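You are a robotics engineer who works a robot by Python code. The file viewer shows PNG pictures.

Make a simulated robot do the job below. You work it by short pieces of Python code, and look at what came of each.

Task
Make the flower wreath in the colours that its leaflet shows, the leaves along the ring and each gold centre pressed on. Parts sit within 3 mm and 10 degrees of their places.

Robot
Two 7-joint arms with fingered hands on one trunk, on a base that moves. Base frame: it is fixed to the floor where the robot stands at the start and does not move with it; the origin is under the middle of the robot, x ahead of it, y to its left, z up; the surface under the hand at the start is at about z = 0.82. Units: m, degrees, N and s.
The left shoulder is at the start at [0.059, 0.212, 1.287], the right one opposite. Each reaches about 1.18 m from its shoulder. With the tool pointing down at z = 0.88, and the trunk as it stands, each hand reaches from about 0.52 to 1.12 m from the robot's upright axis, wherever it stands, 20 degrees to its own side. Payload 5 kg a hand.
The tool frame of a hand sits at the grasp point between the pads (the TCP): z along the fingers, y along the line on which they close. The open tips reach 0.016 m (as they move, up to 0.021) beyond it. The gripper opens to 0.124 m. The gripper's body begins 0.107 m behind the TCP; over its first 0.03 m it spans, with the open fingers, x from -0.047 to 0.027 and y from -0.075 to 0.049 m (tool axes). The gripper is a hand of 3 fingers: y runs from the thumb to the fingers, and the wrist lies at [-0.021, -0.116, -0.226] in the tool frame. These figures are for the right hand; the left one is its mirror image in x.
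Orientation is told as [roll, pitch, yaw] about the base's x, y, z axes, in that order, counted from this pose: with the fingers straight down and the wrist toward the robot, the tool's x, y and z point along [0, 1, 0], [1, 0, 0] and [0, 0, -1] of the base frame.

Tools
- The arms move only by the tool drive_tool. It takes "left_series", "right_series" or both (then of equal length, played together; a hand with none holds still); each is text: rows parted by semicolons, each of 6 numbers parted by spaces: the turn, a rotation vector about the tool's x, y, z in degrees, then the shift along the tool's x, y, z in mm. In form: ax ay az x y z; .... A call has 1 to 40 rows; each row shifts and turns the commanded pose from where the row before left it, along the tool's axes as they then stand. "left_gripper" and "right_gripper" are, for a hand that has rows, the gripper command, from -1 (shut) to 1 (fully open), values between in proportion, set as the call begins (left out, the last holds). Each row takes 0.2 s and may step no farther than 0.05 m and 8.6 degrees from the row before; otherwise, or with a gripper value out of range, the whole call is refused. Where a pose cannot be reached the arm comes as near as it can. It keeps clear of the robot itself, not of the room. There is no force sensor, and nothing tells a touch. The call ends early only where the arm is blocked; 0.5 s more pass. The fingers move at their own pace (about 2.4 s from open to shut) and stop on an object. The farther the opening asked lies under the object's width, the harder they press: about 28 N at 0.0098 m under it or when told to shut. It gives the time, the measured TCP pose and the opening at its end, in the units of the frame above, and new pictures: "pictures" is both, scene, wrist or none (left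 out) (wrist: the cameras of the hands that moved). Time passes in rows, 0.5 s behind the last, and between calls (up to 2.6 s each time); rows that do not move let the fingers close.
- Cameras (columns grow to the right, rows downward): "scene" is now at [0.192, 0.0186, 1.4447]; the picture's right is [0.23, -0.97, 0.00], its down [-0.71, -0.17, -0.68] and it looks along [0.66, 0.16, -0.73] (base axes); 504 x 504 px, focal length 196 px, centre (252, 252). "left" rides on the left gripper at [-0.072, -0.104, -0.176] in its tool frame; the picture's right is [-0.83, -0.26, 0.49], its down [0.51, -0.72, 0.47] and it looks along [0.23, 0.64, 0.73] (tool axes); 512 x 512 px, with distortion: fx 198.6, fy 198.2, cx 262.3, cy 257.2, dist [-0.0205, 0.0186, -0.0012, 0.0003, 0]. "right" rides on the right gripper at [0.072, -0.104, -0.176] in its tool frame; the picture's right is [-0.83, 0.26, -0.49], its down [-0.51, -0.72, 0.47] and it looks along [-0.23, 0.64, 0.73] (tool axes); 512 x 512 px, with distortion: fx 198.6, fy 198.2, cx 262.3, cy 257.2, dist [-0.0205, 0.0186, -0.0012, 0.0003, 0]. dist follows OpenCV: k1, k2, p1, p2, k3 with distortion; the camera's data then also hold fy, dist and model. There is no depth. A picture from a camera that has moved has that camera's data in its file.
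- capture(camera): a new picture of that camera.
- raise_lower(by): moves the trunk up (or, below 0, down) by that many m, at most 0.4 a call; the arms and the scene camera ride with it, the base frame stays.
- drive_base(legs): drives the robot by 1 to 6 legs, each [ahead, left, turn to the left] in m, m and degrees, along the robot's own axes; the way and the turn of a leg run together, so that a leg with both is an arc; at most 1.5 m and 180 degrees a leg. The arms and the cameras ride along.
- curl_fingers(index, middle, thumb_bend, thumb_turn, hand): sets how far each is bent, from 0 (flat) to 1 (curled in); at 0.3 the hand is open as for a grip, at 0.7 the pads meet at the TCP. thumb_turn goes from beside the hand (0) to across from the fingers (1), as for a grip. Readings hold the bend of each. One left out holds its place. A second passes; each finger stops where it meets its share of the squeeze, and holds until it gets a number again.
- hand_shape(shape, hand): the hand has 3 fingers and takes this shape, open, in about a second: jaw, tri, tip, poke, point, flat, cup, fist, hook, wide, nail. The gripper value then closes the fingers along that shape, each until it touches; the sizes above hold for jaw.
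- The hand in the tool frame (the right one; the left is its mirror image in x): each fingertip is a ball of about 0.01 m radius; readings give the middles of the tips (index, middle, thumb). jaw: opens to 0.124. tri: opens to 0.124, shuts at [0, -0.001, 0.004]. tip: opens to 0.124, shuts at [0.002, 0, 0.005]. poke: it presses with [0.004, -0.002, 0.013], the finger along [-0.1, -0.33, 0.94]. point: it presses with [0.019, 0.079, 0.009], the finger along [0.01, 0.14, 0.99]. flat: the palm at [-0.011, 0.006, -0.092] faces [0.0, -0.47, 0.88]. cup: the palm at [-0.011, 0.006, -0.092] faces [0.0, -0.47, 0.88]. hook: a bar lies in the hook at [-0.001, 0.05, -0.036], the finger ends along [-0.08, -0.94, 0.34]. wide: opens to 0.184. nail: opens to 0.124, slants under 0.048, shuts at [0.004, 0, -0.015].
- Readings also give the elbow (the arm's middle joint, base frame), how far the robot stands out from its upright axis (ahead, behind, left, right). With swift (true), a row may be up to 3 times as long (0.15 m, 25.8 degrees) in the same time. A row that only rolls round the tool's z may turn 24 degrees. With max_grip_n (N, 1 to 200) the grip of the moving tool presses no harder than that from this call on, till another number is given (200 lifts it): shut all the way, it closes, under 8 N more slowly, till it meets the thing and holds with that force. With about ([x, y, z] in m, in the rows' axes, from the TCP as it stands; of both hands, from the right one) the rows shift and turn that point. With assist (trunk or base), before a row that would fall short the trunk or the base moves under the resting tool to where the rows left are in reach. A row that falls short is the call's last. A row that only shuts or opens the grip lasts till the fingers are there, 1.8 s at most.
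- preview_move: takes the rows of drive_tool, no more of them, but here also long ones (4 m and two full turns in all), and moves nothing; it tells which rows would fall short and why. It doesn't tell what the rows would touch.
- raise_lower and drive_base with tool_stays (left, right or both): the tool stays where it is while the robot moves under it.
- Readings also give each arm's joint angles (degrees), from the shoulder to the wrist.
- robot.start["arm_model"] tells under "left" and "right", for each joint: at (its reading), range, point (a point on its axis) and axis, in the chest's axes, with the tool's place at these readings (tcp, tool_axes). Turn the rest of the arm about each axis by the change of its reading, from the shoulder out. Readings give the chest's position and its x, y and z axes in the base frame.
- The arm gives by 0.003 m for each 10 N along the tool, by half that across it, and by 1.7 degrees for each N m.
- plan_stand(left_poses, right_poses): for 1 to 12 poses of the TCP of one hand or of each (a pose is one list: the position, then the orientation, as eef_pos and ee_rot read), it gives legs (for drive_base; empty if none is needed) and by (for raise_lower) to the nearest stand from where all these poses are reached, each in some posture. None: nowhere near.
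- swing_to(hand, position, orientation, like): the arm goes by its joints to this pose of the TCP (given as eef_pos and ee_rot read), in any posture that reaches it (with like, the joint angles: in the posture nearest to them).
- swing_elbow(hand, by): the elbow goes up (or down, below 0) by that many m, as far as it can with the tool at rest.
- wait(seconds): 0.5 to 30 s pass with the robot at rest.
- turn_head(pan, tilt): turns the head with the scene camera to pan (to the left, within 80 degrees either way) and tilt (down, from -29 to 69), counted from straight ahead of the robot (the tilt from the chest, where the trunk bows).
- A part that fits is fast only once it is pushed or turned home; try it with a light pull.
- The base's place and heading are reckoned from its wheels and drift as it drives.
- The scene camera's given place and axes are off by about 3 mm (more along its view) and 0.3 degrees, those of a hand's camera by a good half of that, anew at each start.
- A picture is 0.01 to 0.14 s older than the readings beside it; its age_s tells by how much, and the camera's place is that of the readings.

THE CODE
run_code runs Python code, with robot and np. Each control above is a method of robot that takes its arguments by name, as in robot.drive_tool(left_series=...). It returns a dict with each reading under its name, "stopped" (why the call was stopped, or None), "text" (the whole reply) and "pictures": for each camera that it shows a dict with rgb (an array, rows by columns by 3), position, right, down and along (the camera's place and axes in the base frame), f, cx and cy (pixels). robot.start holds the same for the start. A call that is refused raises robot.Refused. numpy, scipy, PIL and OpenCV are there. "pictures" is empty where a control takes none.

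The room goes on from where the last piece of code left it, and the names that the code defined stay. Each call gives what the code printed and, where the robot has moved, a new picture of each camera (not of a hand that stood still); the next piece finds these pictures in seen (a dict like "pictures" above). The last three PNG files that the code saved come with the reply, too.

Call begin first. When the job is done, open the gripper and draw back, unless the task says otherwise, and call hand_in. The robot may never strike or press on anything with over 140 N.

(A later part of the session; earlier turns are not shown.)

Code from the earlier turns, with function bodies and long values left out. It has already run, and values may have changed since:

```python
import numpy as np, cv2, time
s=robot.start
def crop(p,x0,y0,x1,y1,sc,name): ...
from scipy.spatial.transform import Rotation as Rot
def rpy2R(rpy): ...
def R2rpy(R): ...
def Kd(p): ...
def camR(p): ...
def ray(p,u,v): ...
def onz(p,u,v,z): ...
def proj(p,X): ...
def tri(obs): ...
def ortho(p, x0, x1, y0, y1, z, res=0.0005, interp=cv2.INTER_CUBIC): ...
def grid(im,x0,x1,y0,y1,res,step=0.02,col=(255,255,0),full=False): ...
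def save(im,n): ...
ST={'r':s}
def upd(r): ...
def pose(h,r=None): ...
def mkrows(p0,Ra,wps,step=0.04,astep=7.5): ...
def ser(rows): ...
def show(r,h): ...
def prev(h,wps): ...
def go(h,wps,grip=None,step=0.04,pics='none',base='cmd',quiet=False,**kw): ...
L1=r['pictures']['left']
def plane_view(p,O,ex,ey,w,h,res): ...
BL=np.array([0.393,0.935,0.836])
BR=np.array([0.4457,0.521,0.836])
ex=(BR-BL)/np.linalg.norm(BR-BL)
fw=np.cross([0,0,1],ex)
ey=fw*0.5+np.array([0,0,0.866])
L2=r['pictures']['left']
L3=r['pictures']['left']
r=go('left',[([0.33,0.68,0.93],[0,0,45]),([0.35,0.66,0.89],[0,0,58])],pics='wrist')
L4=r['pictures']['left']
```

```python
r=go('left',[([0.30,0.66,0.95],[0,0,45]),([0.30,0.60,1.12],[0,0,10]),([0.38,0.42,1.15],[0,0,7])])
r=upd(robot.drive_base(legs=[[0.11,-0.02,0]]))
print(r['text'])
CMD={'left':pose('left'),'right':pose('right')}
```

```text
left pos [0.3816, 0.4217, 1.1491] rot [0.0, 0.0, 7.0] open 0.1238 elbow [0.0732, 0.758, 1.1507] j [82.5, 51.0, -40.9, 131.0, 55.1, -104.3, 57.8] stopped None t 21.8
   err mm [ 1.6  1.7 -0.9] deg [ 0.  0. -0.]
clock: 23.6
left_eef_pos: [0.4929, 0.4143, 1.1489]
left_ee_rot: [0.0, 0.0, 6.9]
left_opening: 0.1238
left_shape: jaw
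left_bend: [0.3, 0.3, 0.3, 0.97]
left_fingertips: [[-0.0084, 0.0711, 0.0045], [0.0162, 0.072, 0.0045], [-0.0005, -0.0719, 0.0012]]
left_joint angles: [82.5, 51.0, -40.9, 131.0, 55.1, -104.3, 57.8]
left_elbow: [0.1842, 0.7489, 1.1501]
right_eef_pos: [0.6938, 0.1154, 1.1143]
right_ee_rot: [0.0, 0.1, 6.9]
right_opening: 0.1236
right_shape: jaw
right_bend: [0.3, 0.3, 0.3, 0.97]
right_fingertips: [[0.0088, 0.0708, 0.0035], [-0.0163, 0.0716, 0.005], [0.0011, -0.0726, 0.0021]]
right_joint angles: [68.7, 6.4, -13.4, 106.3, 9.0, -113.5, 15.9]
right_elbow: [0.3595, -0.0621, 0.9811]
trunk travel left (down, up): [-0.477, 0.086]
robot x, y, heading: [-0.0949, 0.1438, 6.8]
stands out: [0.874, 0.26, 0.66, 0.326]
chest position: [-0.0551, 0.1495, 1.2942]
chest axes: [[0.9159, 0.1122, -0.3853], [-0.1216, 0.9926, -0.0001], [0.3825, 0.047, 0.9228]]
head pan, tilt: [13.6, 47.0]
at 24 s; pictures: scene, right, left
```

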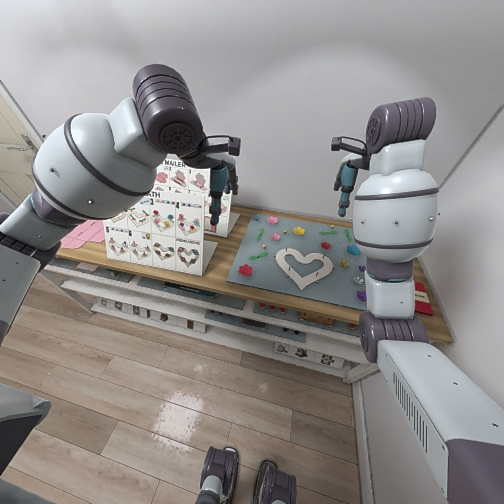

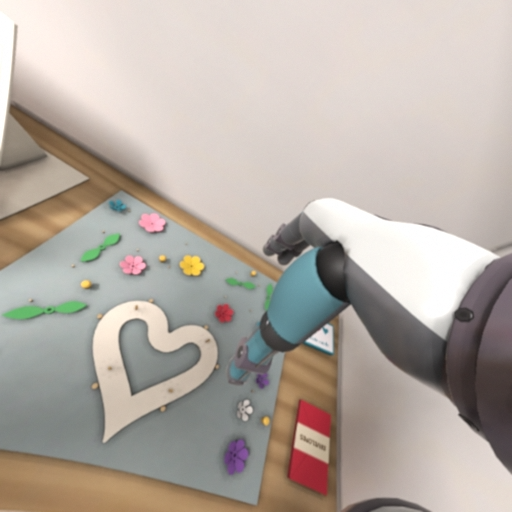

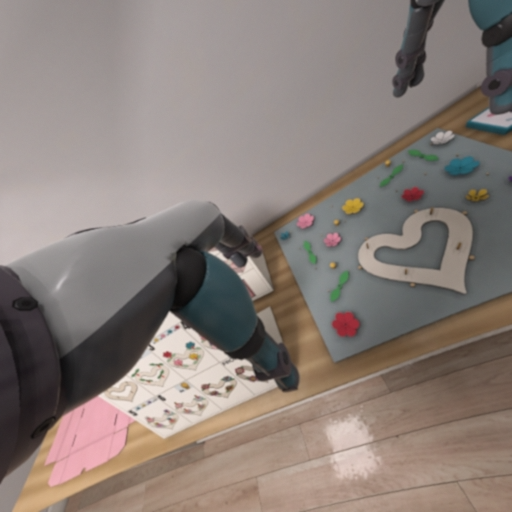

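```python
AM=s['arm_model']
def fk(h,q,r=None):
    r=r or ST['r']; m=AM[h]
    C=np.array(r['chest axes']).T; c=np.array(r['chest position'])
    R=np.eye(3);t=np.zeros(3);pts=[];axs=[]
    for i in range(7):
        p=np.array(m['point'][i]);a=np.array(m['axis'][i]);a=a/np.linalg.norm(a)
        pts.append(c+C@(R@p+t));axs.append(C@R@a)
        Ri=Rot.from_rotvec(a*np.radians(q[i]-m['at'][i])).as_matrix()
        t=R@(p-Ri@p)+t;R=R@Ri
    return c+C@(R@np.array(m['tcp'])+t),C@R@np.array(m['tool_axes']).T,np.array(pts),np.array(axs)
for h in ('left','right'):
    p,R,pts,_=fk(h,ST['r'][h+'_joint angles']);print(h,p.round(4),pose(h)[0],pts.round(3).tolist())
NW=np.array([-0.118,0.993,0]); DW=-0.380
def wallgap(r=None):
    r=r or ST['r']; e=np.array(r['right_elbow']); return round(e@NW-DW-0.08,3)
print('gap',wallgap())
r=go('right',[([0.66,0.08,1.03],[0,0,7])]);print('gap',wallgap())
r=go('right',[([0.62,0.05,0.95],[0,0,7])],pics='wrist');print('gap',wallgap())
```

```text
left [0.4908 0.4142 1.1492] [0.4929 0.4143 1.1489] [[-0.052, 0.279, 1.286], [-0.063, 0.362, 1.286], [0.001, 0.482, 1.241], [0.182, 0.751, 1.15], [0.265, 0.656, 1.222], [0.373, 0.421, 1.375], [0.406, 0.425, 1.331]]
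right [0.6928 0.1145 1.1131] [0.6938 0.1154 1.1143] [[-0.021, 0.025, 1.287], [-0.011, -0.058, 1.287], [0.093, -0.062, 1.188], [0.359, -0.059, 0.981], [0.451, -0.013, 1.084], [0.581, 0.079, 1.339], [0.614, 0.083, 1.295]]
gap 0.196
right pos [0.6605, 0.0796, 1.0308] rot [0.0, 0.0, 6.9] open 0.1236 elbow [0.3046, -0.1379, 0.9318] j [58.7, 15.1, -16.1, 113.2, 14.9, -107.4, 21.5] stopped None t 24.6
   err mm [ 0.5 -0.4  0.8] deg [ 0.   0.  -0.1]
gap 0.127
right pos [0.6207, 0.0476, 0.9485] rot [0.0, 0.1, 6.9] open 0.1236 elbow [0.2268, -0.174, 0.8871] j [47.2, 18.5, -14.3, 118.2, 14.5, -100.7, 21.2] stopped None t 25.7
   err mm [ 0.7 -2.4 -1.5] deg [-0.01  0.1  -0.1 ]
gap 0.1
at 26 s; pictures: scene, right
```

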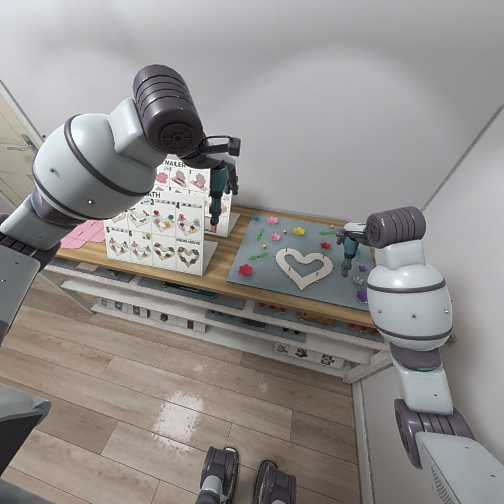

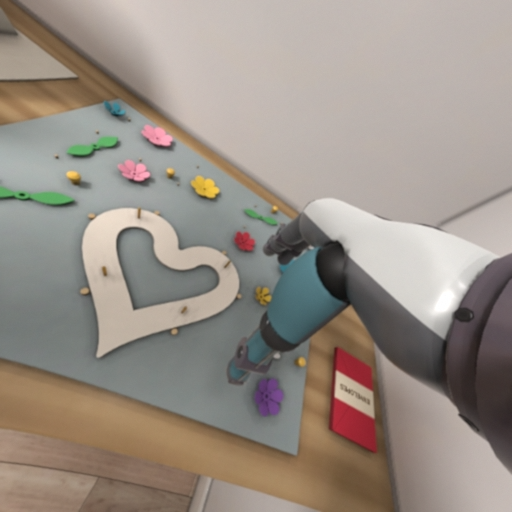

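```python
r=go('left',[([0.49,0.33,1.17],[0,0,0])])
r=upd(robot.drive_base(legs=[[0.0,0.09,0]]))
CMD={'left':pose('left'),'right':pose('right')}
print(r['robot x, y, heading'],wallgap()); show(r,'left'); show(r,'right')
r=upd(robot.turn_head(pan=-3,tilt=42))
r=go('right',[([0.66,0.13,0.90],[0,0,7])],pics='wrist');print('gap',wallgap())
A1=r['pictures']['right']
crop(A1,0,100,300,400,4,'a.png')
```

```text
left pos [0.489, 0.3304, 1.17] rot [-0.1, -0.2, 0.0] open 0.1238 elbow [0.2362, 0.7283, 1.2014] j [95.1, 46.3, -53.7, 131.2, 59.6, -101.9, 63.3] stopped None t 26.9
   err mm [-1.   0.4  0. ] deg [-0.1 -0.2 -0. ]
[-0.1004, 0.2316, 7.2] 0.19
left pos [0.4785, 0.4149, 1.1689] rot [0.0, -0.2, -0.1] open 0.1238 elbow [0.2274, 0.8141, 1.202] j [95.1, 46.3, -53.6, 131.3, 59.6, -101.9, 63.3] stopped None t 28.5
right pos [0.6106, 0.1342, 0.9479] rot [0.1, 0.0, 7.0] open 0.1236 elbow [0.2177, -0.085, 0.8863] j [47.2, 18.5, -14.3, 118.2, 14.5, -100.8, 21.2] stopped None t 28.5
right pos [0.6581, 0.1301, 0.8999] rot [0.0, 0.3, 7.0] open 0.1236 elbow [0.2181, -0.0808, 0.8891] j [47.6, 18.2, -14.5, 109.0, 14.2, -92.5, 19.1] stopped None t 30.6
   err mm [-1.9  0.1 -0.1] deg [-0.04  0.3   0.  ]
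gap 0.194
at 31 s; pictures: scene, right, left, a.png
```

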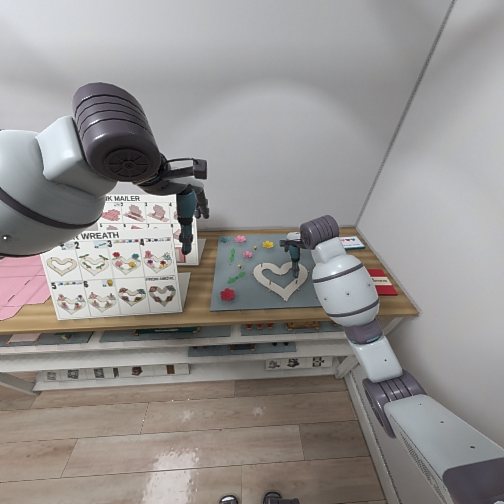

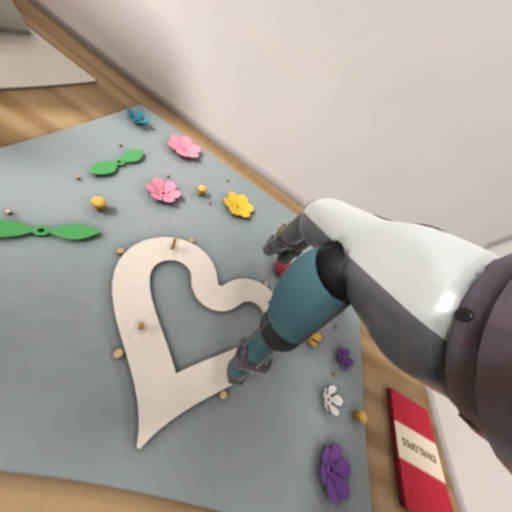

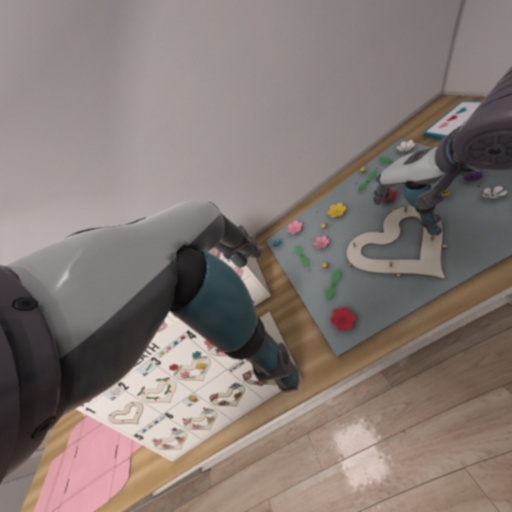

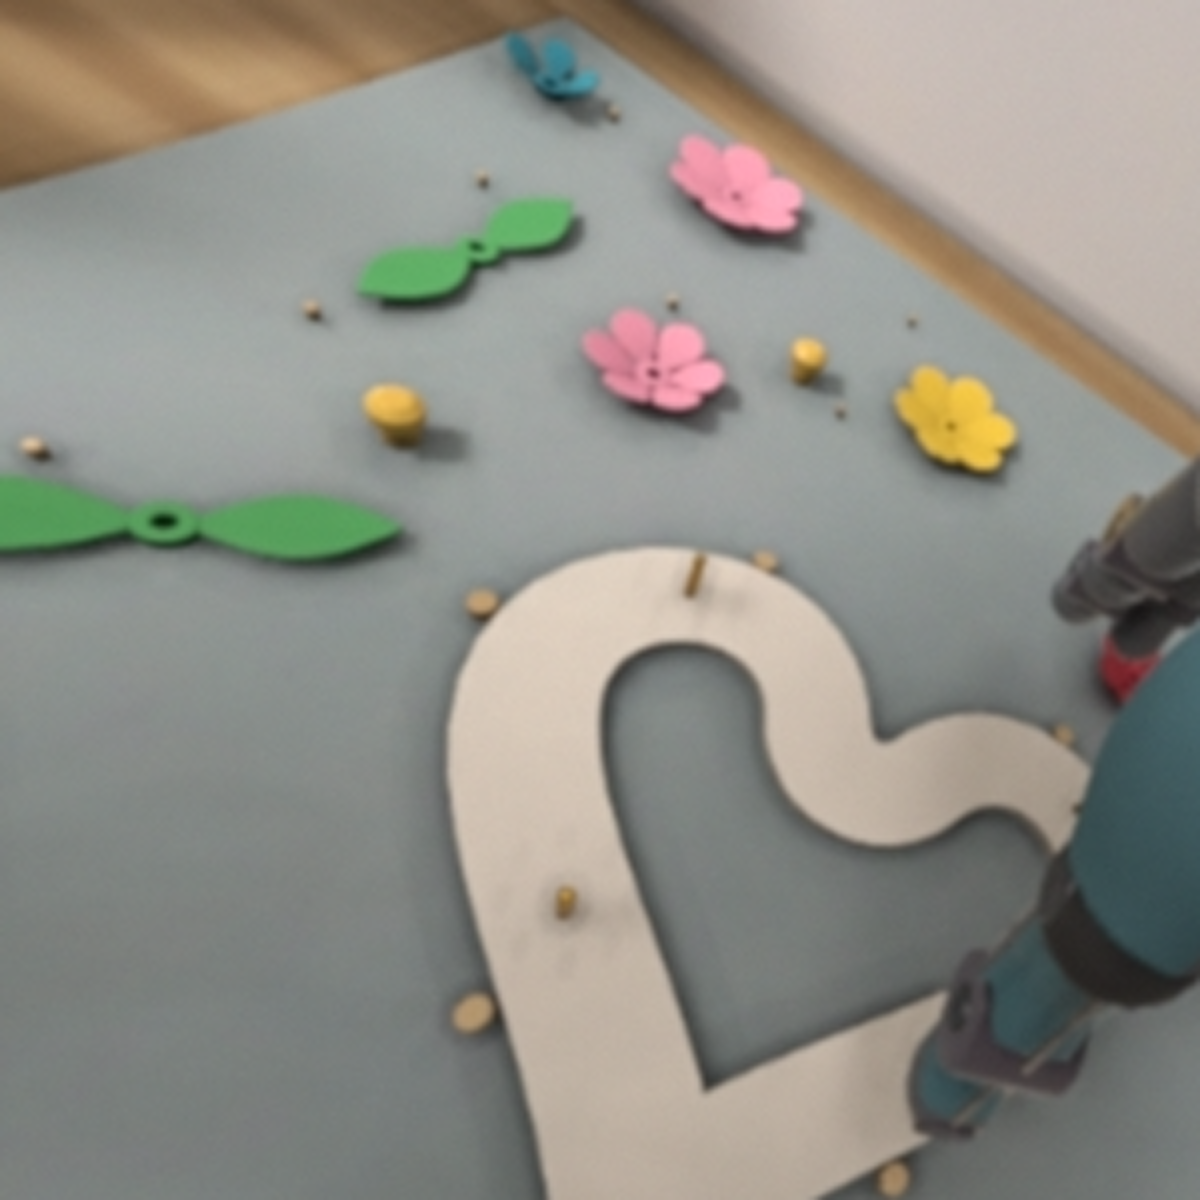

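```python
VIEWS=[]
def snap(h,tag='',store=True):
    r=robot.capture(camera=h); p=dict(r['pictures'][h])
    if h+'_eef_pos' in r: upd(r)
    if h!='scene': p['tp'],p['tR']=pose(h); p['h']=h
    p['tag']=tag
    if store: VIEWS.append(p)
    return p
r=robot.capture(camera='right'); print(r.keys()); print(r['text'])
for i in range(3):
    r=upd(robot.wait(seconds=1)); print(r['right_eef_pos'],r['right_ee_rot'])
for d in ([0.002,0,0],[0.002,0,0],[-0.002,0,0],[-0.002,0,0],[0,0.002,0],[0,-0.002,0],[0,0,0]):
    r=go('right',[(CMD['right'][0]+d,None)])
    p=snap('right',store=False)
    print('    cam in tool',(p['tR'].T@(p['position']-p['tp'])*1000).round(2))
```

```text
dict_keys(['stopped', 'text', 'taken', 'pictures'])
taken
[0.6589, 0.1295, 0.8993] [0.1, -0.1, 6.9]
[0.6588, 0.1296, 0.8993] [0.1, -0.1, 6.9]
[0.6588, 0.1295, 0.8993] [0.1, -0.1, 6.9]
right pos [0.6618, 0.1278, 0.9] rot [0.1, -0.1, 6.9] open 0.1236 elbow [0.2223, -0.084, 0.8882] j [47.7, 18.2, -14.5, 108.7, 14.2, -92.1, 19.0] stopped None t 34.6
   err mm [-0.2 -2.2 -0. ] deg [ 0.11 -0.09 -0.1 ]
    cam in tool [  73.78 -103.21 -177.05]
right pos [0.663, 0.1283, 0.9003] rot [0.1, 0.0, 6.9] open 0.1236 elbow [0.2187, -0.0809, 0.8898] j [47.9, 18.2, -14.5, 108.4, 14.2, -92.0, 19.0] stopped None t 35.1
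   err mm [-1.  -1.7  0.3] deg [ 0.1   0.01 -0.1 ]
    cam in tool [  73.13 -103.2  -175.37]
right pos [0.6617, 0.1294, 0.9012] rot [0.1, -0.1, 6.9] open 0.1236 elbow [0.2192, -0.084, 0.8875] j [47.7, 18.2, -14.5, 108.8, 14.1, -92.1, 19.0] stopped None t 35.6
   err mm [-0.3 -0.6  1.2] deg [ 0.11 -0.09 -0.1 ]
    cam in tool [  72.27 -104.1  -175.06]
right pos [0.6608, 0.1294, 0.9005] rot [0.1, -0.1, 6.9] open 0.1236 elbow [0.219, -0.0856, 0.8852] j [47.5, 18.3, -14.5, 109.1, 14.1, -92.2, 19.1] stopped None t 36.1
   err mm [ 0.8 -0.6  0.5] deg [ 0.11 -0.09 -0.1 ]
    cam in tool [  73.42 -105.28 -174.76]
right pos [0.6595, 0.1322, 0.9009] rot [0.1, -0.1, 6.9] open 0.1236 elbow [0.2188, -0.0787, 0.8849] j [47.6, 18.1, -14.7, 109.0, 13.9, -92.3, 19.2] stopped None t 36.6
   err mm [-0.5  0.2  0.9] deg [ 0.11 -0.09 -0.1 ]
    cam in tool [  72.3  -104.3  -176.46]
right pos [0.6603, 0.1294, 0.9007] rot [0.1, -0.1, 6.9] open 0.1236 elbow [0.2209, -0.0822, 0.8878] j [47.6, 18.2, -14.6, 109.0, 14.0, -92.2, 19.1] stopped None t 37.2
   err mm [ 0.3 -0.6  0.7] deg [ 0.11 -0.09 -0.1 ]
    cam in tool [  73.82 -104.42 -175.05]
right pos [0.6603, 0.1294, 0.9007] rot [0.1, -0.1, 6.9] open 0.1236 elbow [0.2209, -0.0822, 0.8878] j [47.6, 18.2, -14.6, 109.0, 14.0, -92.2, 19.1] stopped None t 37.5
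   err mm [ 0.3 -0.6  0.7] deg [ 0.11 -0.09 -0.1 ]
    cam in tool [  73.83 -104.52 -175.15]
at 38 s; pictures: scene
```

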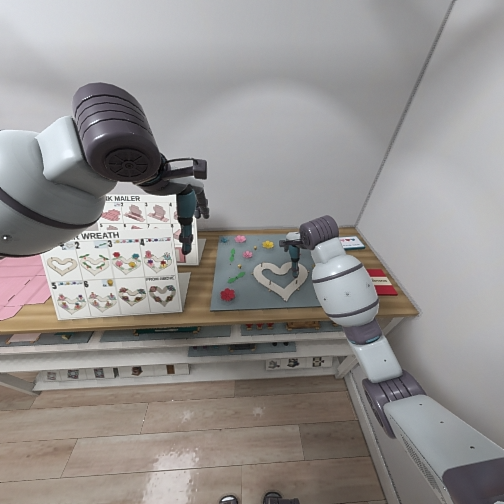

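```python
def blob(p,u,v,rad=9,ch=None):
    # centroid of a brownish stop pin against the grey mat
    im=p['rgb'].astype(float); u0,v0=int(round(u)),int(round(v))
    w=im[v0-rad:v0+rad+1,u0-rad:u0+rad+1]
    f=w[...,0]-w[...,2]; f=np.clip(f-0.5*f.max(),0,None)
    yy,xx=np.mgrid[-rad:rad+1,-rad:rad+1]
    return u0+(f*xx).sum()/f.sum(), v0+(f*yy).sum()/f.sum()
T=[]
for d in ([0,0,0],[0.001,0,0],[0.001,0,0],[0.001,0,0],[-0.001,0,0],[-0.001,0,0],[-0.001,0,0],[0,0.001,0],[0,0.001,0],[0,-0.001,0],[0,-0.001,0],[0,0,0.01],[0,0,-0.01]):
    r=go('right',[(CMD['right'][0]+d,None)],quiet=True)
    p=snap('right',store=False); T.append(p)
    c=CMD['right'][0]
    uv=blob(p,118,353,8); uv2=blob(p,99,202,12)
    print('cmd',(c*1000).round(1),'read-cmd',((p['tp']-c)*1000).round(1),'cam-cmd',((p['position']-c)*1000).round(1),'pin',(onz(p,*uv,0.84)*1000).round(2)[:2],(onz(p,*uv2,0.85)*1000).round(2)[:2],np.round(uv,2),p['along'])
```

```text
cmd [660. 130. 900.] read-cmd [ 0.3 -0.6  0.7] cam-cmd [-112.6   59.8  175.7] pin [560.8  213.55] [668.52 339.31] [118.28 354.37] [ 0.6635 -0.1516 -0.7327]
cmd [661. 130. 900.] read-cmd [-0.8 -0.5  0.5] cam-cmd [-111.8   59.7  176.3] pin [562.16 213.65] [670.43 340.08] [117.33 355.38] [ 0.6648 -0.1518 -0.7314]
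cmd [662. 130. 900.] read-cmd [0.2 0.3 1.5] cam-cmd [-113.1   60.5  176.5] pin [560.89 214.21] [669.23 340.75] [116.45 356.52] [ 0.6649 -0.1522 -0.7313]
cmd [663. 130. 900.] read-cmd [-0.8  0.4  1.5] cam-cmd [-114.1   60.5  176.5] pin [560.8  214.15] [669.21 340.75] [116.38 356.72] [ 0.6651 -0.1521 -0.7311]
cmd [662. 130. 900.] read-cmd [0.2 0.4 1.6] cam-cmd [-113.2   60.6  176.5] pin [560.81 214.2 ] [669.1  340.75] [116.52 356.67] [ 0.6652 -0.152  -0.731 ]
cmd [661. 130. 900.] read-cmd [ 0.2  0.8 -0.9] cam-cmd [-111.    59.9  175.9] pin [562.25 213.31] [670.3  338.99] [117.37 355.66] [ 0.6629 -0.1533 -0.7328]
cmd [660. 130. 900.] read-cmd [0.1 1.8 1. ] cam-cmd [-112.6   60.3  176.8] pin [560.98 213.25] [669.33 339.74] [119.03 355.  ] [ 0.6641 -0.1521 -0.7321]
cmd [660. 131. 900.] read-cmd [0.  0.8 1. ] cam-cmd [-112.6   59.3  176.7] pin [561.13 213.11] [669.44 339.49] [119.35 354.81] [ 0.6639 -0.1522 -0.7322]
cmd [660. 132. 900.] read-cmd [-0.9  0.9 -0.1] cam-cmd [-112.7   59.   177.1] pin [561.35 213.37] [670.1  340.24] [120.17 355.25] [ 0.6648 -0.1511 -0.7317]
cmd [660. 131. 900.] read-cmd [-0.8  1.8 -0.1] cam-cmd [-112.7   60.   177.1] pin [561.23 213.25] [670.06 340.11] [120.21 355.41] [ 0.6647 -0.1511 -0.7317]
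cmd [660. 130. 900.] read-cmd [ 0.3  2.  -0.4] cam-cmd [-113.5   60.6  176.4] pin [560.28 213.58] [668.64 340.12] [119.29 355.  ] [ 0.6645 -0.1514 -0.7318]
cmd [660. 130. 910.] read-cmd [-0.1  1.   0.8] cam-cmd [-113.3   60.4  177. ] pin [560.48 213.69] [669.28 340.66] [119.24 356.23] [ 0.6651 -0.1513 -0.7312]
cmd [660. 130. 900.] read-cmd [-0.5  0.1 -0.6] cam-cmd [-112.4   60.4  175.2] pin [562.34 213.73] [670.72 339.61] [119.86 353.49] [ 0.6639 -0.1524 -0.7322]
at 43 s; pictures: scene
```

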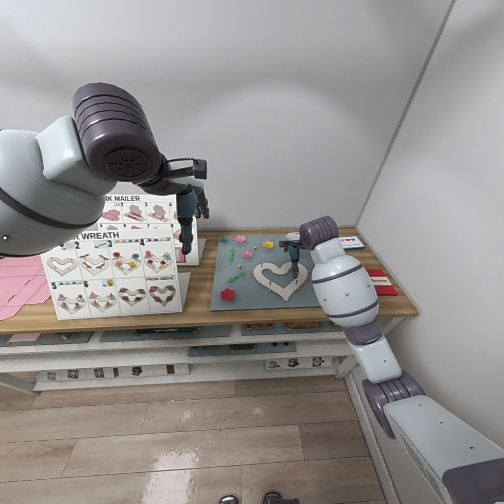

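```python
def tablegap(h):
    # height of elbow/forearm underside over the bench (only where over the bench)
    _,_,pts,_=fk(h,ST['r'][h+'_joint angles']); e=pts[3]; w=pts[5]; best=9
    for t in np.linspace(0,1,11):
        X=e+(w-e)*t; dx=0.47-(X[0]*0.993+X[1]*0.118); dz=X[2]-0.84
        d=np.hypot(max(dx,0),max(dz,0))-0.085; best=min(best,d)
    return round(best,3)
def safe(h,wps,grip=None,chunk=4,step=0.04,pics='none',quiet=False,**kw):
    p,R=CMD[h]; rows,p1,R1=mkrows(p,R,wps,step)
    for i in range(0,len(rows),chunk):
        a={h+'_series':ser(rows[i:i+chunk])}
        if grip is not None: a[h+'_gripper']=grip
        r=upd(robot.drive_tool(**a,**kw))
        for row in rows[i:i+chunk]:
            p=p+R@row[3:]/1000; R=R@Rot.from_rotvec(np.radians(row[:3])).as_matrix()
        CMD[h]=(p,R)
        if r['stopped']:
            CMD[h]=pose(h); print(r['text']); raise RuntimeError('stopped')
        if np.linalg.norm(pose(h)[0]-p)>0.008:
            print(r['text']); CMD[h]=pose(h); raise RuntimeError('off target')
        if (h=='right' and wallgap()<0.04) or tablegap(h)<0.02:
            show(r,h); raise RuntimeError('clearance %s %s'%(wallgap(),tablegap(h)))
    if not quiet: print(h,'at',r[h+'_eef_pos'],r[h+'_ee_rot'],'op',r[h+'_opening'],'j',r[h+'_joint angles'],'gaps',wallgap(),tablegap(h))
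    return r
def Rz(a): return Rot.from_euler('z',a,degrees=True).as_matrix()
HC=np.array([0.63,0.155,0])
VIEWS.clear()
for yaw,off,z,rp in [(7,(0.0,0.12),0.91,(0,0)),(7,(0.06,0.08),0.96,(0,0)),(-20,(0.02,0.11),0.91,(0,0)),(-45,(0.0,0.11),0.92,(0,0)),(-20,(-0.04,0.1),0.95,(0,15)),(20,(0.03,0.11),0.93,(0,-18)),(35,(0.0,0.11),0.91,(0,0)),(60,(0.02,0.11),0.91,(0,0)),(88,(0.0,0.11),0.92,(0,0)),(45,(0.02,0.08),0.95,(15,0))]:
    P=HC-Rz(yaw)@np.array([off[0],off[1],0]); P[2]=z
    safe('right',[(P,[rp[0],rp[1],yaw])]); upd(robot.wait(seconds=0.6)); p=snap('right','cal'); p['cp'],p['cR']=CMD['right']
save(np.vstack([np.hstack([cv2.resize(v['rgb'],(384,384)) for v in VIEWS[i:i+5]]) for i in (0,5)]),'a.png')
```

```text
right at [0.643, 0.0353, 0.9122] [0.2, -0.2, 6.9] op 0.1236 j [43.4, 24.8, -6.5, 112.6, 21.7, -91.9, 14.9] gaps 0.136 0.128
right at [0.5783, 0.0687, 0.9623] [0.0, -0.2, 7.0] op 0.1236 j [43.0, 23.9, -7.7, 124.1, 20.7, -102.1, 19.7] gaps 0.142 0.163
right at [0.572, 0.061, 0.9114] [-0.2, 0.2, -20.3] op 0.1236 j [39.1, 18.7, -11.3, 123.1, -1.4, -106.4, 38.3] gaps 0.185 0.144
right at [0.5516, 0.078, 0.9214] [-0.1, -0.1, -44.8] op 0.1236 j [39.4, 1.5, -8.6, 122.3, -30.8, -115.0, 41.2] gaps 0.326 0.134
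right at [0.6356, 0.0472, 0.9515] [-0.2, 14.7, -20.0] op 0.1236 j [54.4, -5.3, 11.3, 107.4, -19.2, -115.0, 6.4] gaps 0.368 0.101
right at [0.6393, 0.0415, 0.93] [-0.5, -18.1, 19.9] op 0.1236 j [34.5, 15.6, 6.4, 118.7, 26.7, -76.5, -8.1] gaps 0.201 0.131
right at [0.6929, 0.0658, 0.91] [0.0, 0.2, 35.1] op 0.1236 j [50.7, 20.1, -3.6, 99.4, 35.9, -90.3, -16.3] gaps 0.17 0.097
right at [0.7151, 0.0827, 0.9108] [-0.2, 0.0, 60.1] op 0.1236 j [57.8, 21.7, -7.3, 87.7, 51.2, -92.2, -38.8] gaps 0.157 0.095
right at [0.7388, 0.1518, 0.9211] [0.0, 0.1, 88.0] op 0.1236 j [69.4, 17.8, -15.4, 71.4, 60.9, -98.9, -61.7] gaps 0.197 0.109
right at [0.6729, 0.0848, 0.9496] [14.7, 0.0, 45.0] op 0.1236 j [55.7, 20.5, -1.2, 93.5, 53.3, -98.6, -17.7] gaps 0.165 0.104
at 64 s; pictures: scene, right, a.png
```

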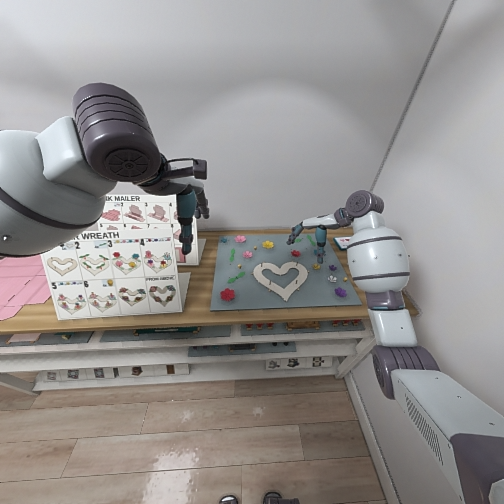

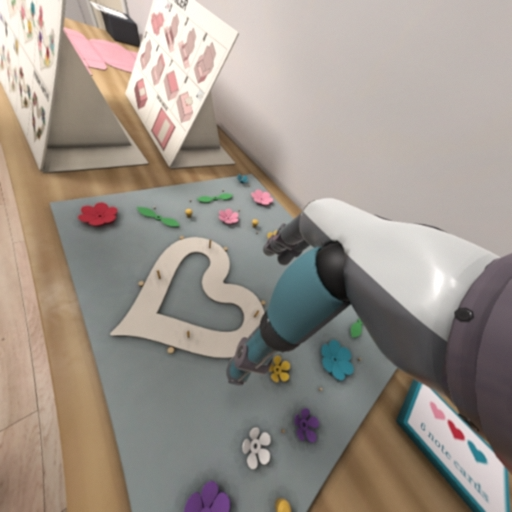

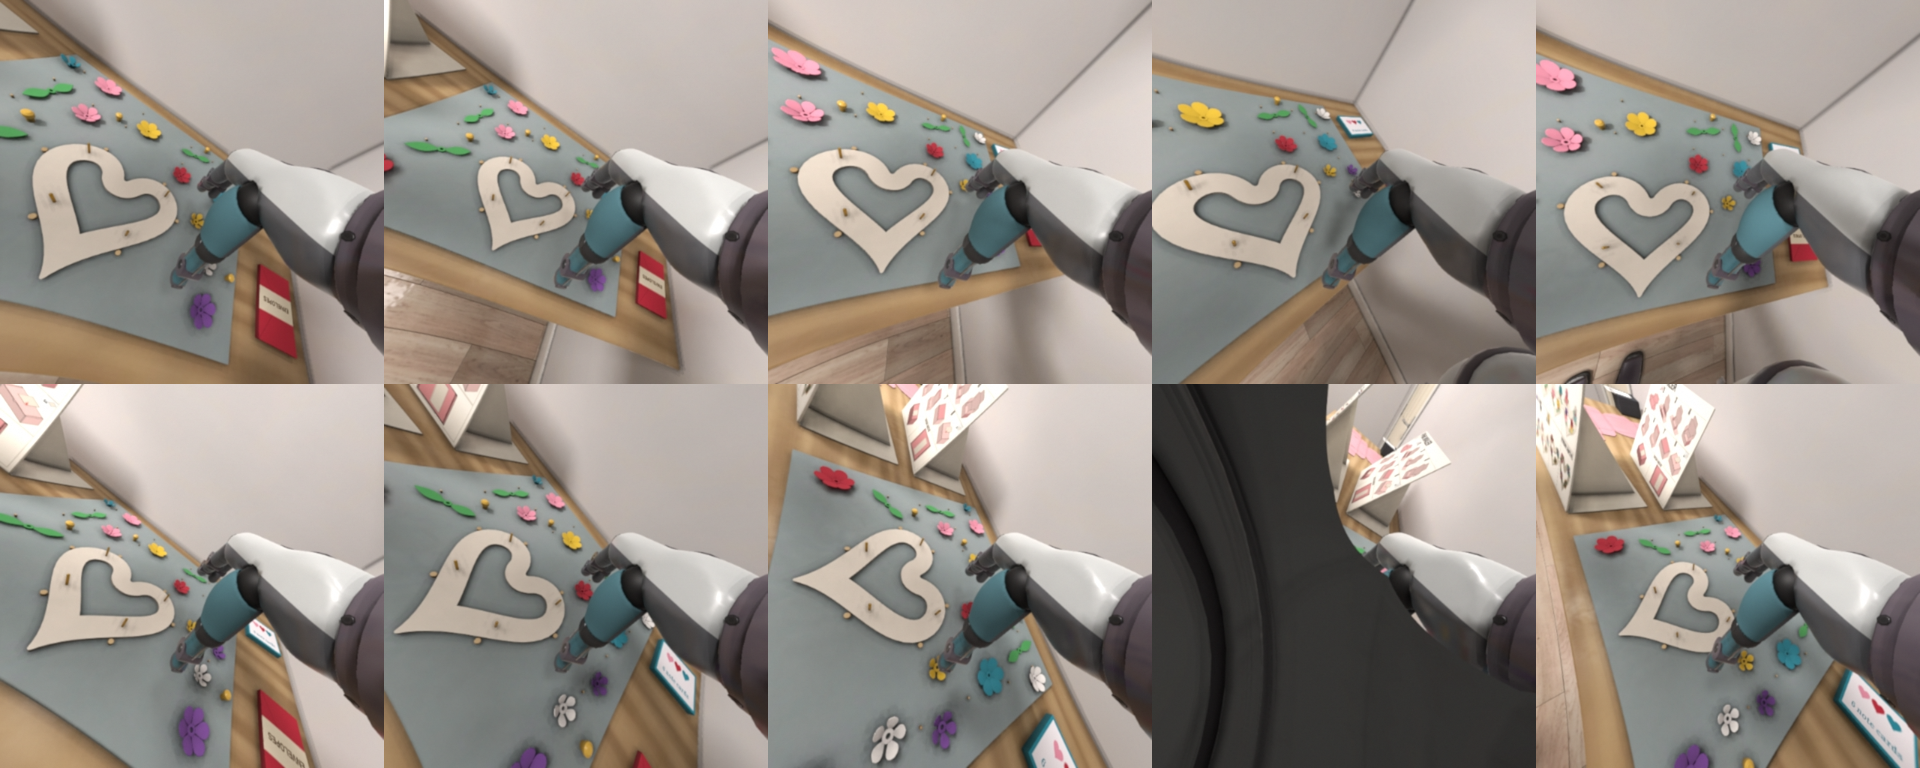

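```python
from scipy import ndimage as ndi, optimize as opt, interpolate as itp, sparse
CAL=[v for i,v in enumerate(VIEWS) if i!=8]
def orth_mask(p,z):
    o=ortho(p,0.50,0.76,0.02,0.30,z,0.0005).astype(float); return o
best=[]
for z in np.arange(0.830,0.850,0.002):
    ims=[orth_mask(p,z).mean(2) for p in CAL[:8]]
    ims=[(i-i.mean())/i.std() for i in ims]
    best.append((round(z,3),round(np.var(ims,0).mean(),4)))
print(best)
z=min(best,key=lambda t:t[1])[0]
m=np.median([orth_mask(p,z) for p in CAL[:8]],0).astype(np.uint8)
save(grid(cv2.resize(m,None,fx=2,fy=2),0.5,0.76,0.02,0.30,0.00025),'a.png')
MED=m; ZH0=z
```

```text
[(np.float64(0.83), np.float64(0.303)), (np.float64(0.832), np.float64(0.2905)), (np.float64(0.834), np.float64(0.2812)), (np.float64(0.836), np.float64(0.2764)), (np.float64(0.838), np.float64(0.2773)), (np.float64(0.84), np.float64(0.2843)), (np.float64(0.842), np.float64(0.2964)), (np.float64(0.844), np.float64(0.3118)), (np.float64(0.846), np.float64(0.3283)), (np.float64(0.848), np.float64(0.3446)), (np.float64(0.85), np.float64(0.3603))]
at 64 s; pictures: a.png
```

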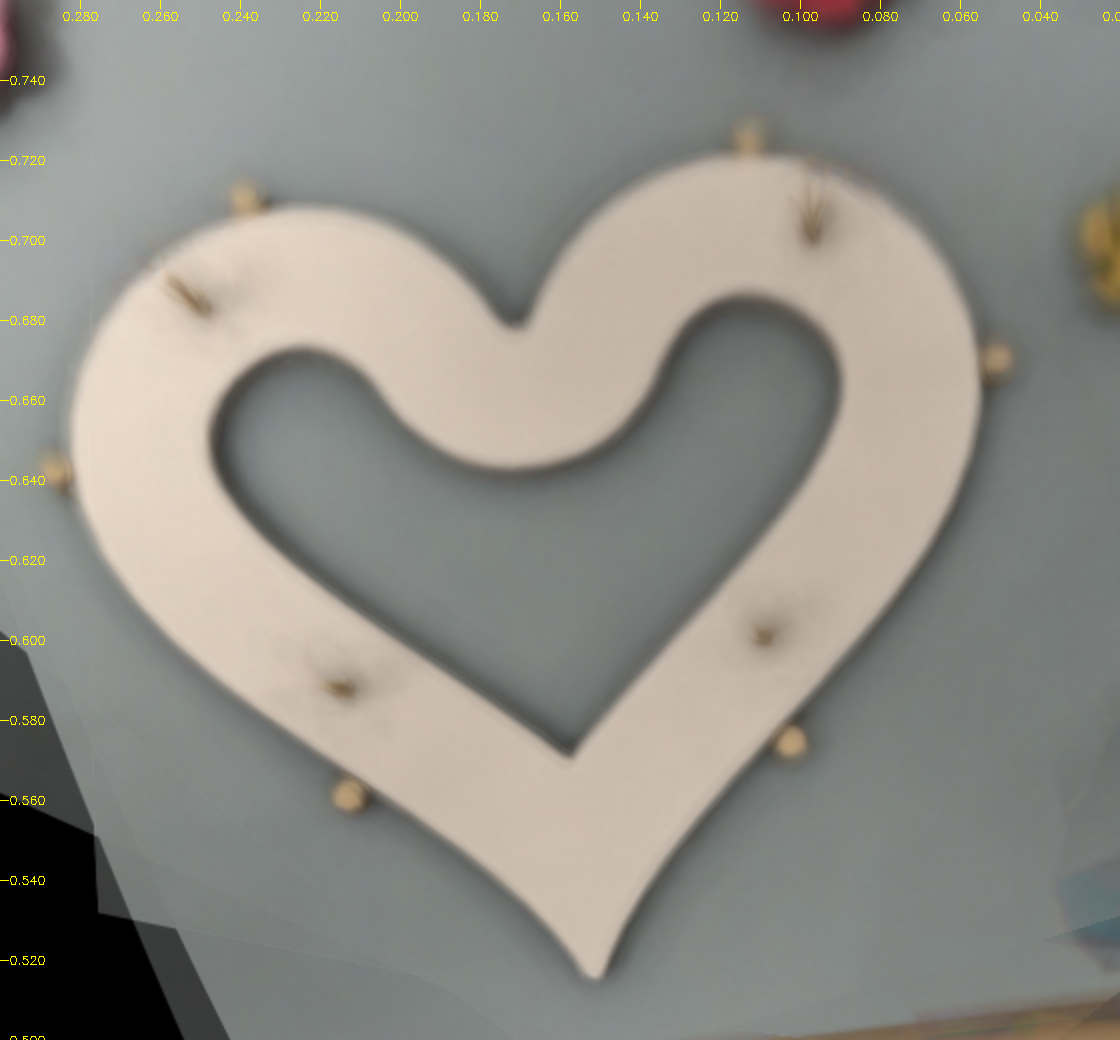

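```python
g=MED.astype(float)
mask=((g[...,0]>165)&(g[...,0]-g[...,2]>15)).astype(np.uint8)
mask=cv2.morphologyEx(mask,cv2.MORPH_OPEN,np.ones((3,3),np.uint8))
cs,hier=cv2.findContours(mask,cv2.RETR_CCOMP,cv2.CHAIN_APPROX_NONE)
cs=sorted(cs,key=lambda c:-cv2.contourArea(c))[:2]
PINS=np.array([[0.711,0.239],[0.642,0.286],[0.561,0.213],[0.5745,0.1025],[0.670,0.051],[0.725,0.113]])
CORN=np.array([[0.515,0.1515],[0.678,0.171],[0.570,0.1575]])
MP=[];MN=[]
for c in cs:
    c=c[:,0].astype(float); xy=np.c_[0.76-c[:,1]*0.0005,0.30-c[:,0]*0.0005]
    xy=ndi.gaussian_filter1d(xy,4,axis=0,mode='wrap'); t=np.roll(xy,-3,0)-np.roll(xy,3,0); t/=np.linalg.norm(t,axis=1)[:,None]
    n=np.c_[t[:,1],-t[:,0]]
    q=xy+n*0.003; inside=mask[np.clip(((0.76-q[:,0])/0.0005).astype(int),0,mask.shape[0]-1),np.clip(((0.30-q[:,1])/0.0005).astype(int),0,mask.shape[1]-1)].mean()
    if inside>0.5: n=-n
    for i in range(0,len(xy),5):
        if np.linalg.norm(PINS-xy[i],axis=1).min()<0.012 or np.linalg.norm(CORN-xy[i],axis=1).min()<0.008: continue
        MP.append(xy[i]);MN.append(n[i])
MP=np.array(MP);MN=np.array(MN);print(len(MP))
def withpose(p,c,R):
    q=dict(p); q['position']=np.array(c); q['right'],q['down'],q['along']=R.T; return q
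def edges(p,zh,W=6):
    X=np.c_[MP,np.full(len(MP),zh)]; T=np.c_[-MN[:,1],MN[:,0],np.zeros(len(MP))]; N3=np.c_[MN,np.zeros(len(MP))]
    uv=proj(p,X); t=proj(p,X+0.001*T)-uv; t/=np.linalg.norm(t,axis=1)[:,None]
    n=np.c_[t[:,1],-t[:,0]]; n*=np.sign(((proj(p,X+0.001*N3)-uv)*n).sum(1))[:,None]
    ss=np.arange(-W-3,W+3.01,0.25); im=p['rgb'].astype(np.float32)
    prof=0
    for k in (-1,0,1):
        Q=uv[:,None]+ss[None,:,None]*n[:,None]+k*t[:,None]
        prof=prof+cv2.remap(im,Q[...,0].astype(np.float32),Q[...,1].astype(np.float32),cv2.INTER_CUBIC)/3
    L=prof.mean(2); G=-ndi.gaussian_filter1d(L,2.5,axis=1,order=1)*4
    out=[]
    front=((X-p['position'])@np.array(p['along']))>0.03
    for i in range(len(MP)):
        if not(front[i] and 12<uv[i,0]<500 and 12<uv[i,1]<500): continue
        j=12+np.argmax(G[i,12:-12])
        if j<=12 or j>=len(ss)-13 or G[i,j]<10: continue
        a=prof[i,j-11]; b=prof[i,j+11]
        if not(a[0]>110 and 1.06<a[0]/a[2]<1.3 and 1.02<a[0]/a[1]<1.16 and b.max()/max(b.min(),1)<1.22 and b.mean()>0.25*a.mean()): continue
        d=0.5*(G[i,j-1]-G[i,j+1])/(G[i,j-1]-2*G[i,j]+G[i,j+1])
        out.append((i,*(uv[i]+n[i]*(ss[j]+0.25*d)),*n[i]))
    return np.array(out).reshape(-1,5)
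def rv(v): return Rot.from_rotvec(v).as_matrix()
def lg(R): return Rot.from_matrix(R).as_rotvec()
def mount_given(vs):
    return np.mean([v['tR'].T@(v['position']-v['tp']) for v in vs],0), Rot.from_matrix([v['tR'].T@camR(v) for v in vs]).mean().as_matrix()
MG={'right':mount_given(VIEWS+T)}; print(MG['right'])
def toolprior(v):
    mt,mR=MG[v['h']]; R2=Rot.from_matrix(camR(v)).as_matrix()@mR.T
    Rm=Rot.from_matrix([v['tR'],R2]).mean().as_matrix()
    return 0.5*(v['tp']+v['position']-Rm@mt),Rm
def BA(vs,zh,iters=4):
    global MP
    mt0,mR0=MG['right']; n=len(vs); pri=[toolprior(v) for v in vs]
    x=np.zeros(7+6*n+len(MP))
    def cams(x):
        mt=mt0+x[:3]*1e-3; mR=rv(x[3:6]*1e-3)@mR0; out=[]
        for i,v in enumerate(vs):
            d=x[7+6*i:13+6*i]*1e-3; R=rv(d[3:])@pri[i][1]; out.append(withpose(v,pri[i][0]+d[:3]+R@mt,R@mR))
        return out,mt,mR
    for it in range(iters):
        E=[edges(c,zh+x[6]*1e-3,6 if it==0 else 3) for c in cams(x)[0]]
        def f(x):
            X=np.c_[MP+MN*x[7+6*n:,None]*1e-3,np.full(len(MP),zh+x[6]*1e-3)]; o=[]
            for c,e in zip(cams(x)[0],E):
                r=((proj(c,X[e[:,0].astype(int)])-e[:,1:3])*e[:,3:5]).sum(1)/0.4
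                o.append(np.sign(r)*np.sqrt(np.log1p(r*r)))
            d=x[7:7+6*n].reshape(n,6)
            return np.concatenate(o+[x[:3]/2,x[3:6]/3,(d[:,:3]/0.5).ravel(),(d[:,3:]/1.0).ravel(),x[7+6*n:]/3])
        x=opt.least_squares(f,x,max_nfev=12).x
        r=f(x)[:sum(map(len,E))]; print(it,[len(e) for e in E],'med px',np.median(np.abs(r))*0.4,'mount',x[:7].round(2))
        MP=MP+MN*x[7+6*n:,None]*1e-3; x[7+6*n:]=0
    print(x[7:7+6*n].reshape(n,6).round(1))
    return cams(x),zh+x[6]*1e-3
t0=time.time(); (CC,mt,mR),ZH=BA(CAL,0.837,3); print(ZH,mt,time.time()-t0)
MT={'right':(mt,mR)}
```

```text
331
(array([ 0.07282617, -0.104324  , -0.17593741]), array([[-0.82941677, -0.50832692, -0.23167123],
       [ 0.26338557, -0.72156811,  0.64028704],
       [-0.49264171,  0.47004595,  0.73236667]]))
0 [325, 326, 326, 308, 331, 324, 328, 329, 314] med px 0.045697451315304456 mount [ 0.7   0.22 -0.09  3.37 -5.22  0.23 -1.8 ]
1 [325, 325, 326, 312, 331, 323, 328, 329, 308] med px 0.04406385025923802 mount [ 0.4  -0.21 -0.34  3.27 -5.49 -0.16 -1.84]
2 [325, 325, 326, 312, 331, 323, 327, 329, 308] med px 0.04343189955650777 mount [ 0.21 -0.49 -0.5   3.28 -5.51 -0.09 -1.86]
[[-0.3  0.   0.2 -0.3  0.3  0.7]
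 [ 0.2 -0.1  0.   0.3  0.  -0.6]
 [-0.   0.1  0.1  0.4  0.3 -0.3]
 [ 0.   1.4 -0.1  0.2 -0.3  0.2]
 [-0.1 -0.1 -0.4 -0.2 -0.2 -0.3]
 [ 0.4 -0.1  0.7  0.1 -0.4  0.6]
 [-0.1  0.1 -0.6 -0.5  0.2 -0.1]
 [ 0.5  0.6 -0.2 -0.2 -0.6  0. ]
 [ 0.3 -0.7  0.3 -0.4 -0.2 -0.1]]
0.8351414529074913 [ 0.0730346  -0.10481529 -0.17644144] 23.670326948165894
at 64 s; pictures: none, as the robot has not moved
```

```python
def campri(v):
    tp,tR=toolprior(v); mt,mR=MT[v['h']]; return tp+tR@mt,tR@mR
def locate(v,W=(6,3),sp=0.6,sr=1.2,verbose=False):
    c0,R0_=campri(v); x=np.zeros(6); tp,_=toolprior(v)
    def cam(x):
        dR=rv(x[3:]*1e-3); return withpose(v,tp+x[:3]*1e-3+dR@(c0-tp),dR@R0_)
    n=0;med=None
    for w in W:
        e=edges(cam(x),ZH,w); n=len(e)
        if n<15: break
        X=np.c_[MP,np.full(len(MP),ZH)][e[:,0].astype(int)]
        def f(x):
            r=((proj(cam(x),X)-e[:,1:3])*e[:,3:5]).sum(1)/0.3
            return np.r_[np.sign(r)*np.sqrt(np.log1p(r*r))*0.7,x[:3]/sp,x[3:]/sr]
        if w==W[0]:
            x=opt.least_squares(lambda x:np.r_[((proj(cam(x),X)-e[:,1:3])*e[:,3:5]).sum(1)/0.5,x[:3]/sp,x[3:]/sr],x,loss='soft_l1').x
        x=opt.least_squares(f,x).x; med=np.median(np.abs(((proj(cam(x),X)-e[:,1:3])*e[:,3:5]).sum(1)))
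    q=cam(x); mt,mR=MT[v['h']]; q['TR']=camR(q)@mR.T; q['TP']=q['position']-q['TR']@mt; q['n']=n; q['med']=med; q['dx']=x
    if verbose: print('locate',v['h'],n,None if med is None else round(med,3),x.round(1),'TCP',(q['TP']*1000).round(2))
    return q
def patch(p,X,rad=20,sc=8,marks=(),lines=(),col=(255,0,255)):
    u,v=proj(p,X)[0]; n=2*rad*sc
    M=np.array([[1/sc,0,u-rad],[0,1/sc,v-rad]])
    im=cv2.warpAffine(p['rgb'],M,(n,n),flags=cv2.INTER_CUBIC|cv2.WARP_INVERSE_MAP)
    for m in marks:
        a=(proj(p,m)[0]-[u-rad,v-rad])*sc; cv2.circle(im,(int(a[0]*16),int(a[1]*16)),24,col,-1,cv2.LINE_AA,4)
    for l in lines:
        a=(proj(p,l)-[u-rad,v-rad])*sc; cv2.polylines(im,[np.round(a*16).astype(np.int32)],False,col,1,cv2.LINE_AA,4)
    return im
def circ(c,r,n=40):
    a=np.linspace(0,2*np.pi,n); return np.array(c)+r*np.c_[np.cos(a),np.sin(a),0*a]
# peg axis: score of a vertical segment in 'brown-ness'
def brown(p):
    im=p['rgb'].astype(np.float32); return (1-im[...,2]/(im[...,0]+1)).astype(np.float32)
BRN=[brown(c) for c in CC]
def samp(im,uv): return ndi.map_coordinates(im,[uv[:,1],uv[:,0]],order=3,mode='nearest',prefilter=False)
PEG={}
for k,xy in dict(TL=(0.681,0.247),TR=(0.700,0.097),BL=(0.588,0.213),BR=(0.600,0.109)).items():
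    def cost(x):
        X=np.c_[np.full(8,x[0]*1e-3),np.full(8,x[1]*1e-3),ZH+np.linspace(0.004,0.013,8)]
        return -sum(samp(b,proj(c,X)).mean() for b,c in zip(BRN[:8],CC[:8]))
    x=opt.minimize(cost,np.array(xy)*1000,method='Nelder-Mead',options=dict(initial_simplex=np.array(xy)*1000+[[0,0],[1,0],[0,1]])).x
    PEG[k]=np.r_[x*1e-3,ZH]
    zs=np.arange(0,0.03,0.001); X=np.c_[np.full(30,x[0]*1e-3),np.full(30,x[1]*1e-3),ZH+zs]
    print(k,x.round(2),np.mean([samp(b,proj(c,X)) for b,c in zip(BRN[:8],CC[:8])],0).round(2))
save(np.vstack([np.hstack([patch(c,PEG[k]+[0,0,0.008],15,8,lines=[circ(PEG[k],0.0015),circ(PEG[k]+[0,0,0.017],0.0015)]) for c in CC[:8]]) for k in PEG]),'a.png')
```

```text
TL [681.47 247.84] [0.36 0.4  0.43 0.45 0.47 0.48 0.48 0.48 0.48 0.49 0.49 0.49 0.5  0.5
 0.5  0.5  0.5  0.49 0.49 0.47 0.44 0.4  0.34 0.27 0.21 0.15 0.1  0.07
 0.04 0.02]
TR [700.45  95.73] [0.31 0.34 0.35 0.37 0.38 0.39 0.39 0.4  0.4  0.4  0.41 0.41 0.41 0.41
 0.41 0.41 0.4  0.4  0.39 0.37 0.35 0.32 0.28 0.24 0.2  0.17 0.13 0.11
 0.08 0.07]
BL [586.55 211.96] [0.44 0.48 0.51 0.52 0.54 0.54 0.55 0.56 0.56 0.57 0.57 0.58 0.58 0.59
 0.59 0.59 0.6  0.59 0.59 0.58 0.55 0.51 0.46 0.41 0.35 0.3  0.26 0.23
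 0.21 0.19]
BR [599.32 107.83] [0.37 0.39 0.41 0.42 0.43 0.44 0.44 0.45 0.46 0.46 0.47 0.47 0.47 0.48
 0.48 0.48 0.48 0.48 0.47 0.46 0.44 0.42 0.39 0.36 0.33 0.3  0.27 0.24
 0.22 0.2 ]
at 64 s; pictures: a.png
```

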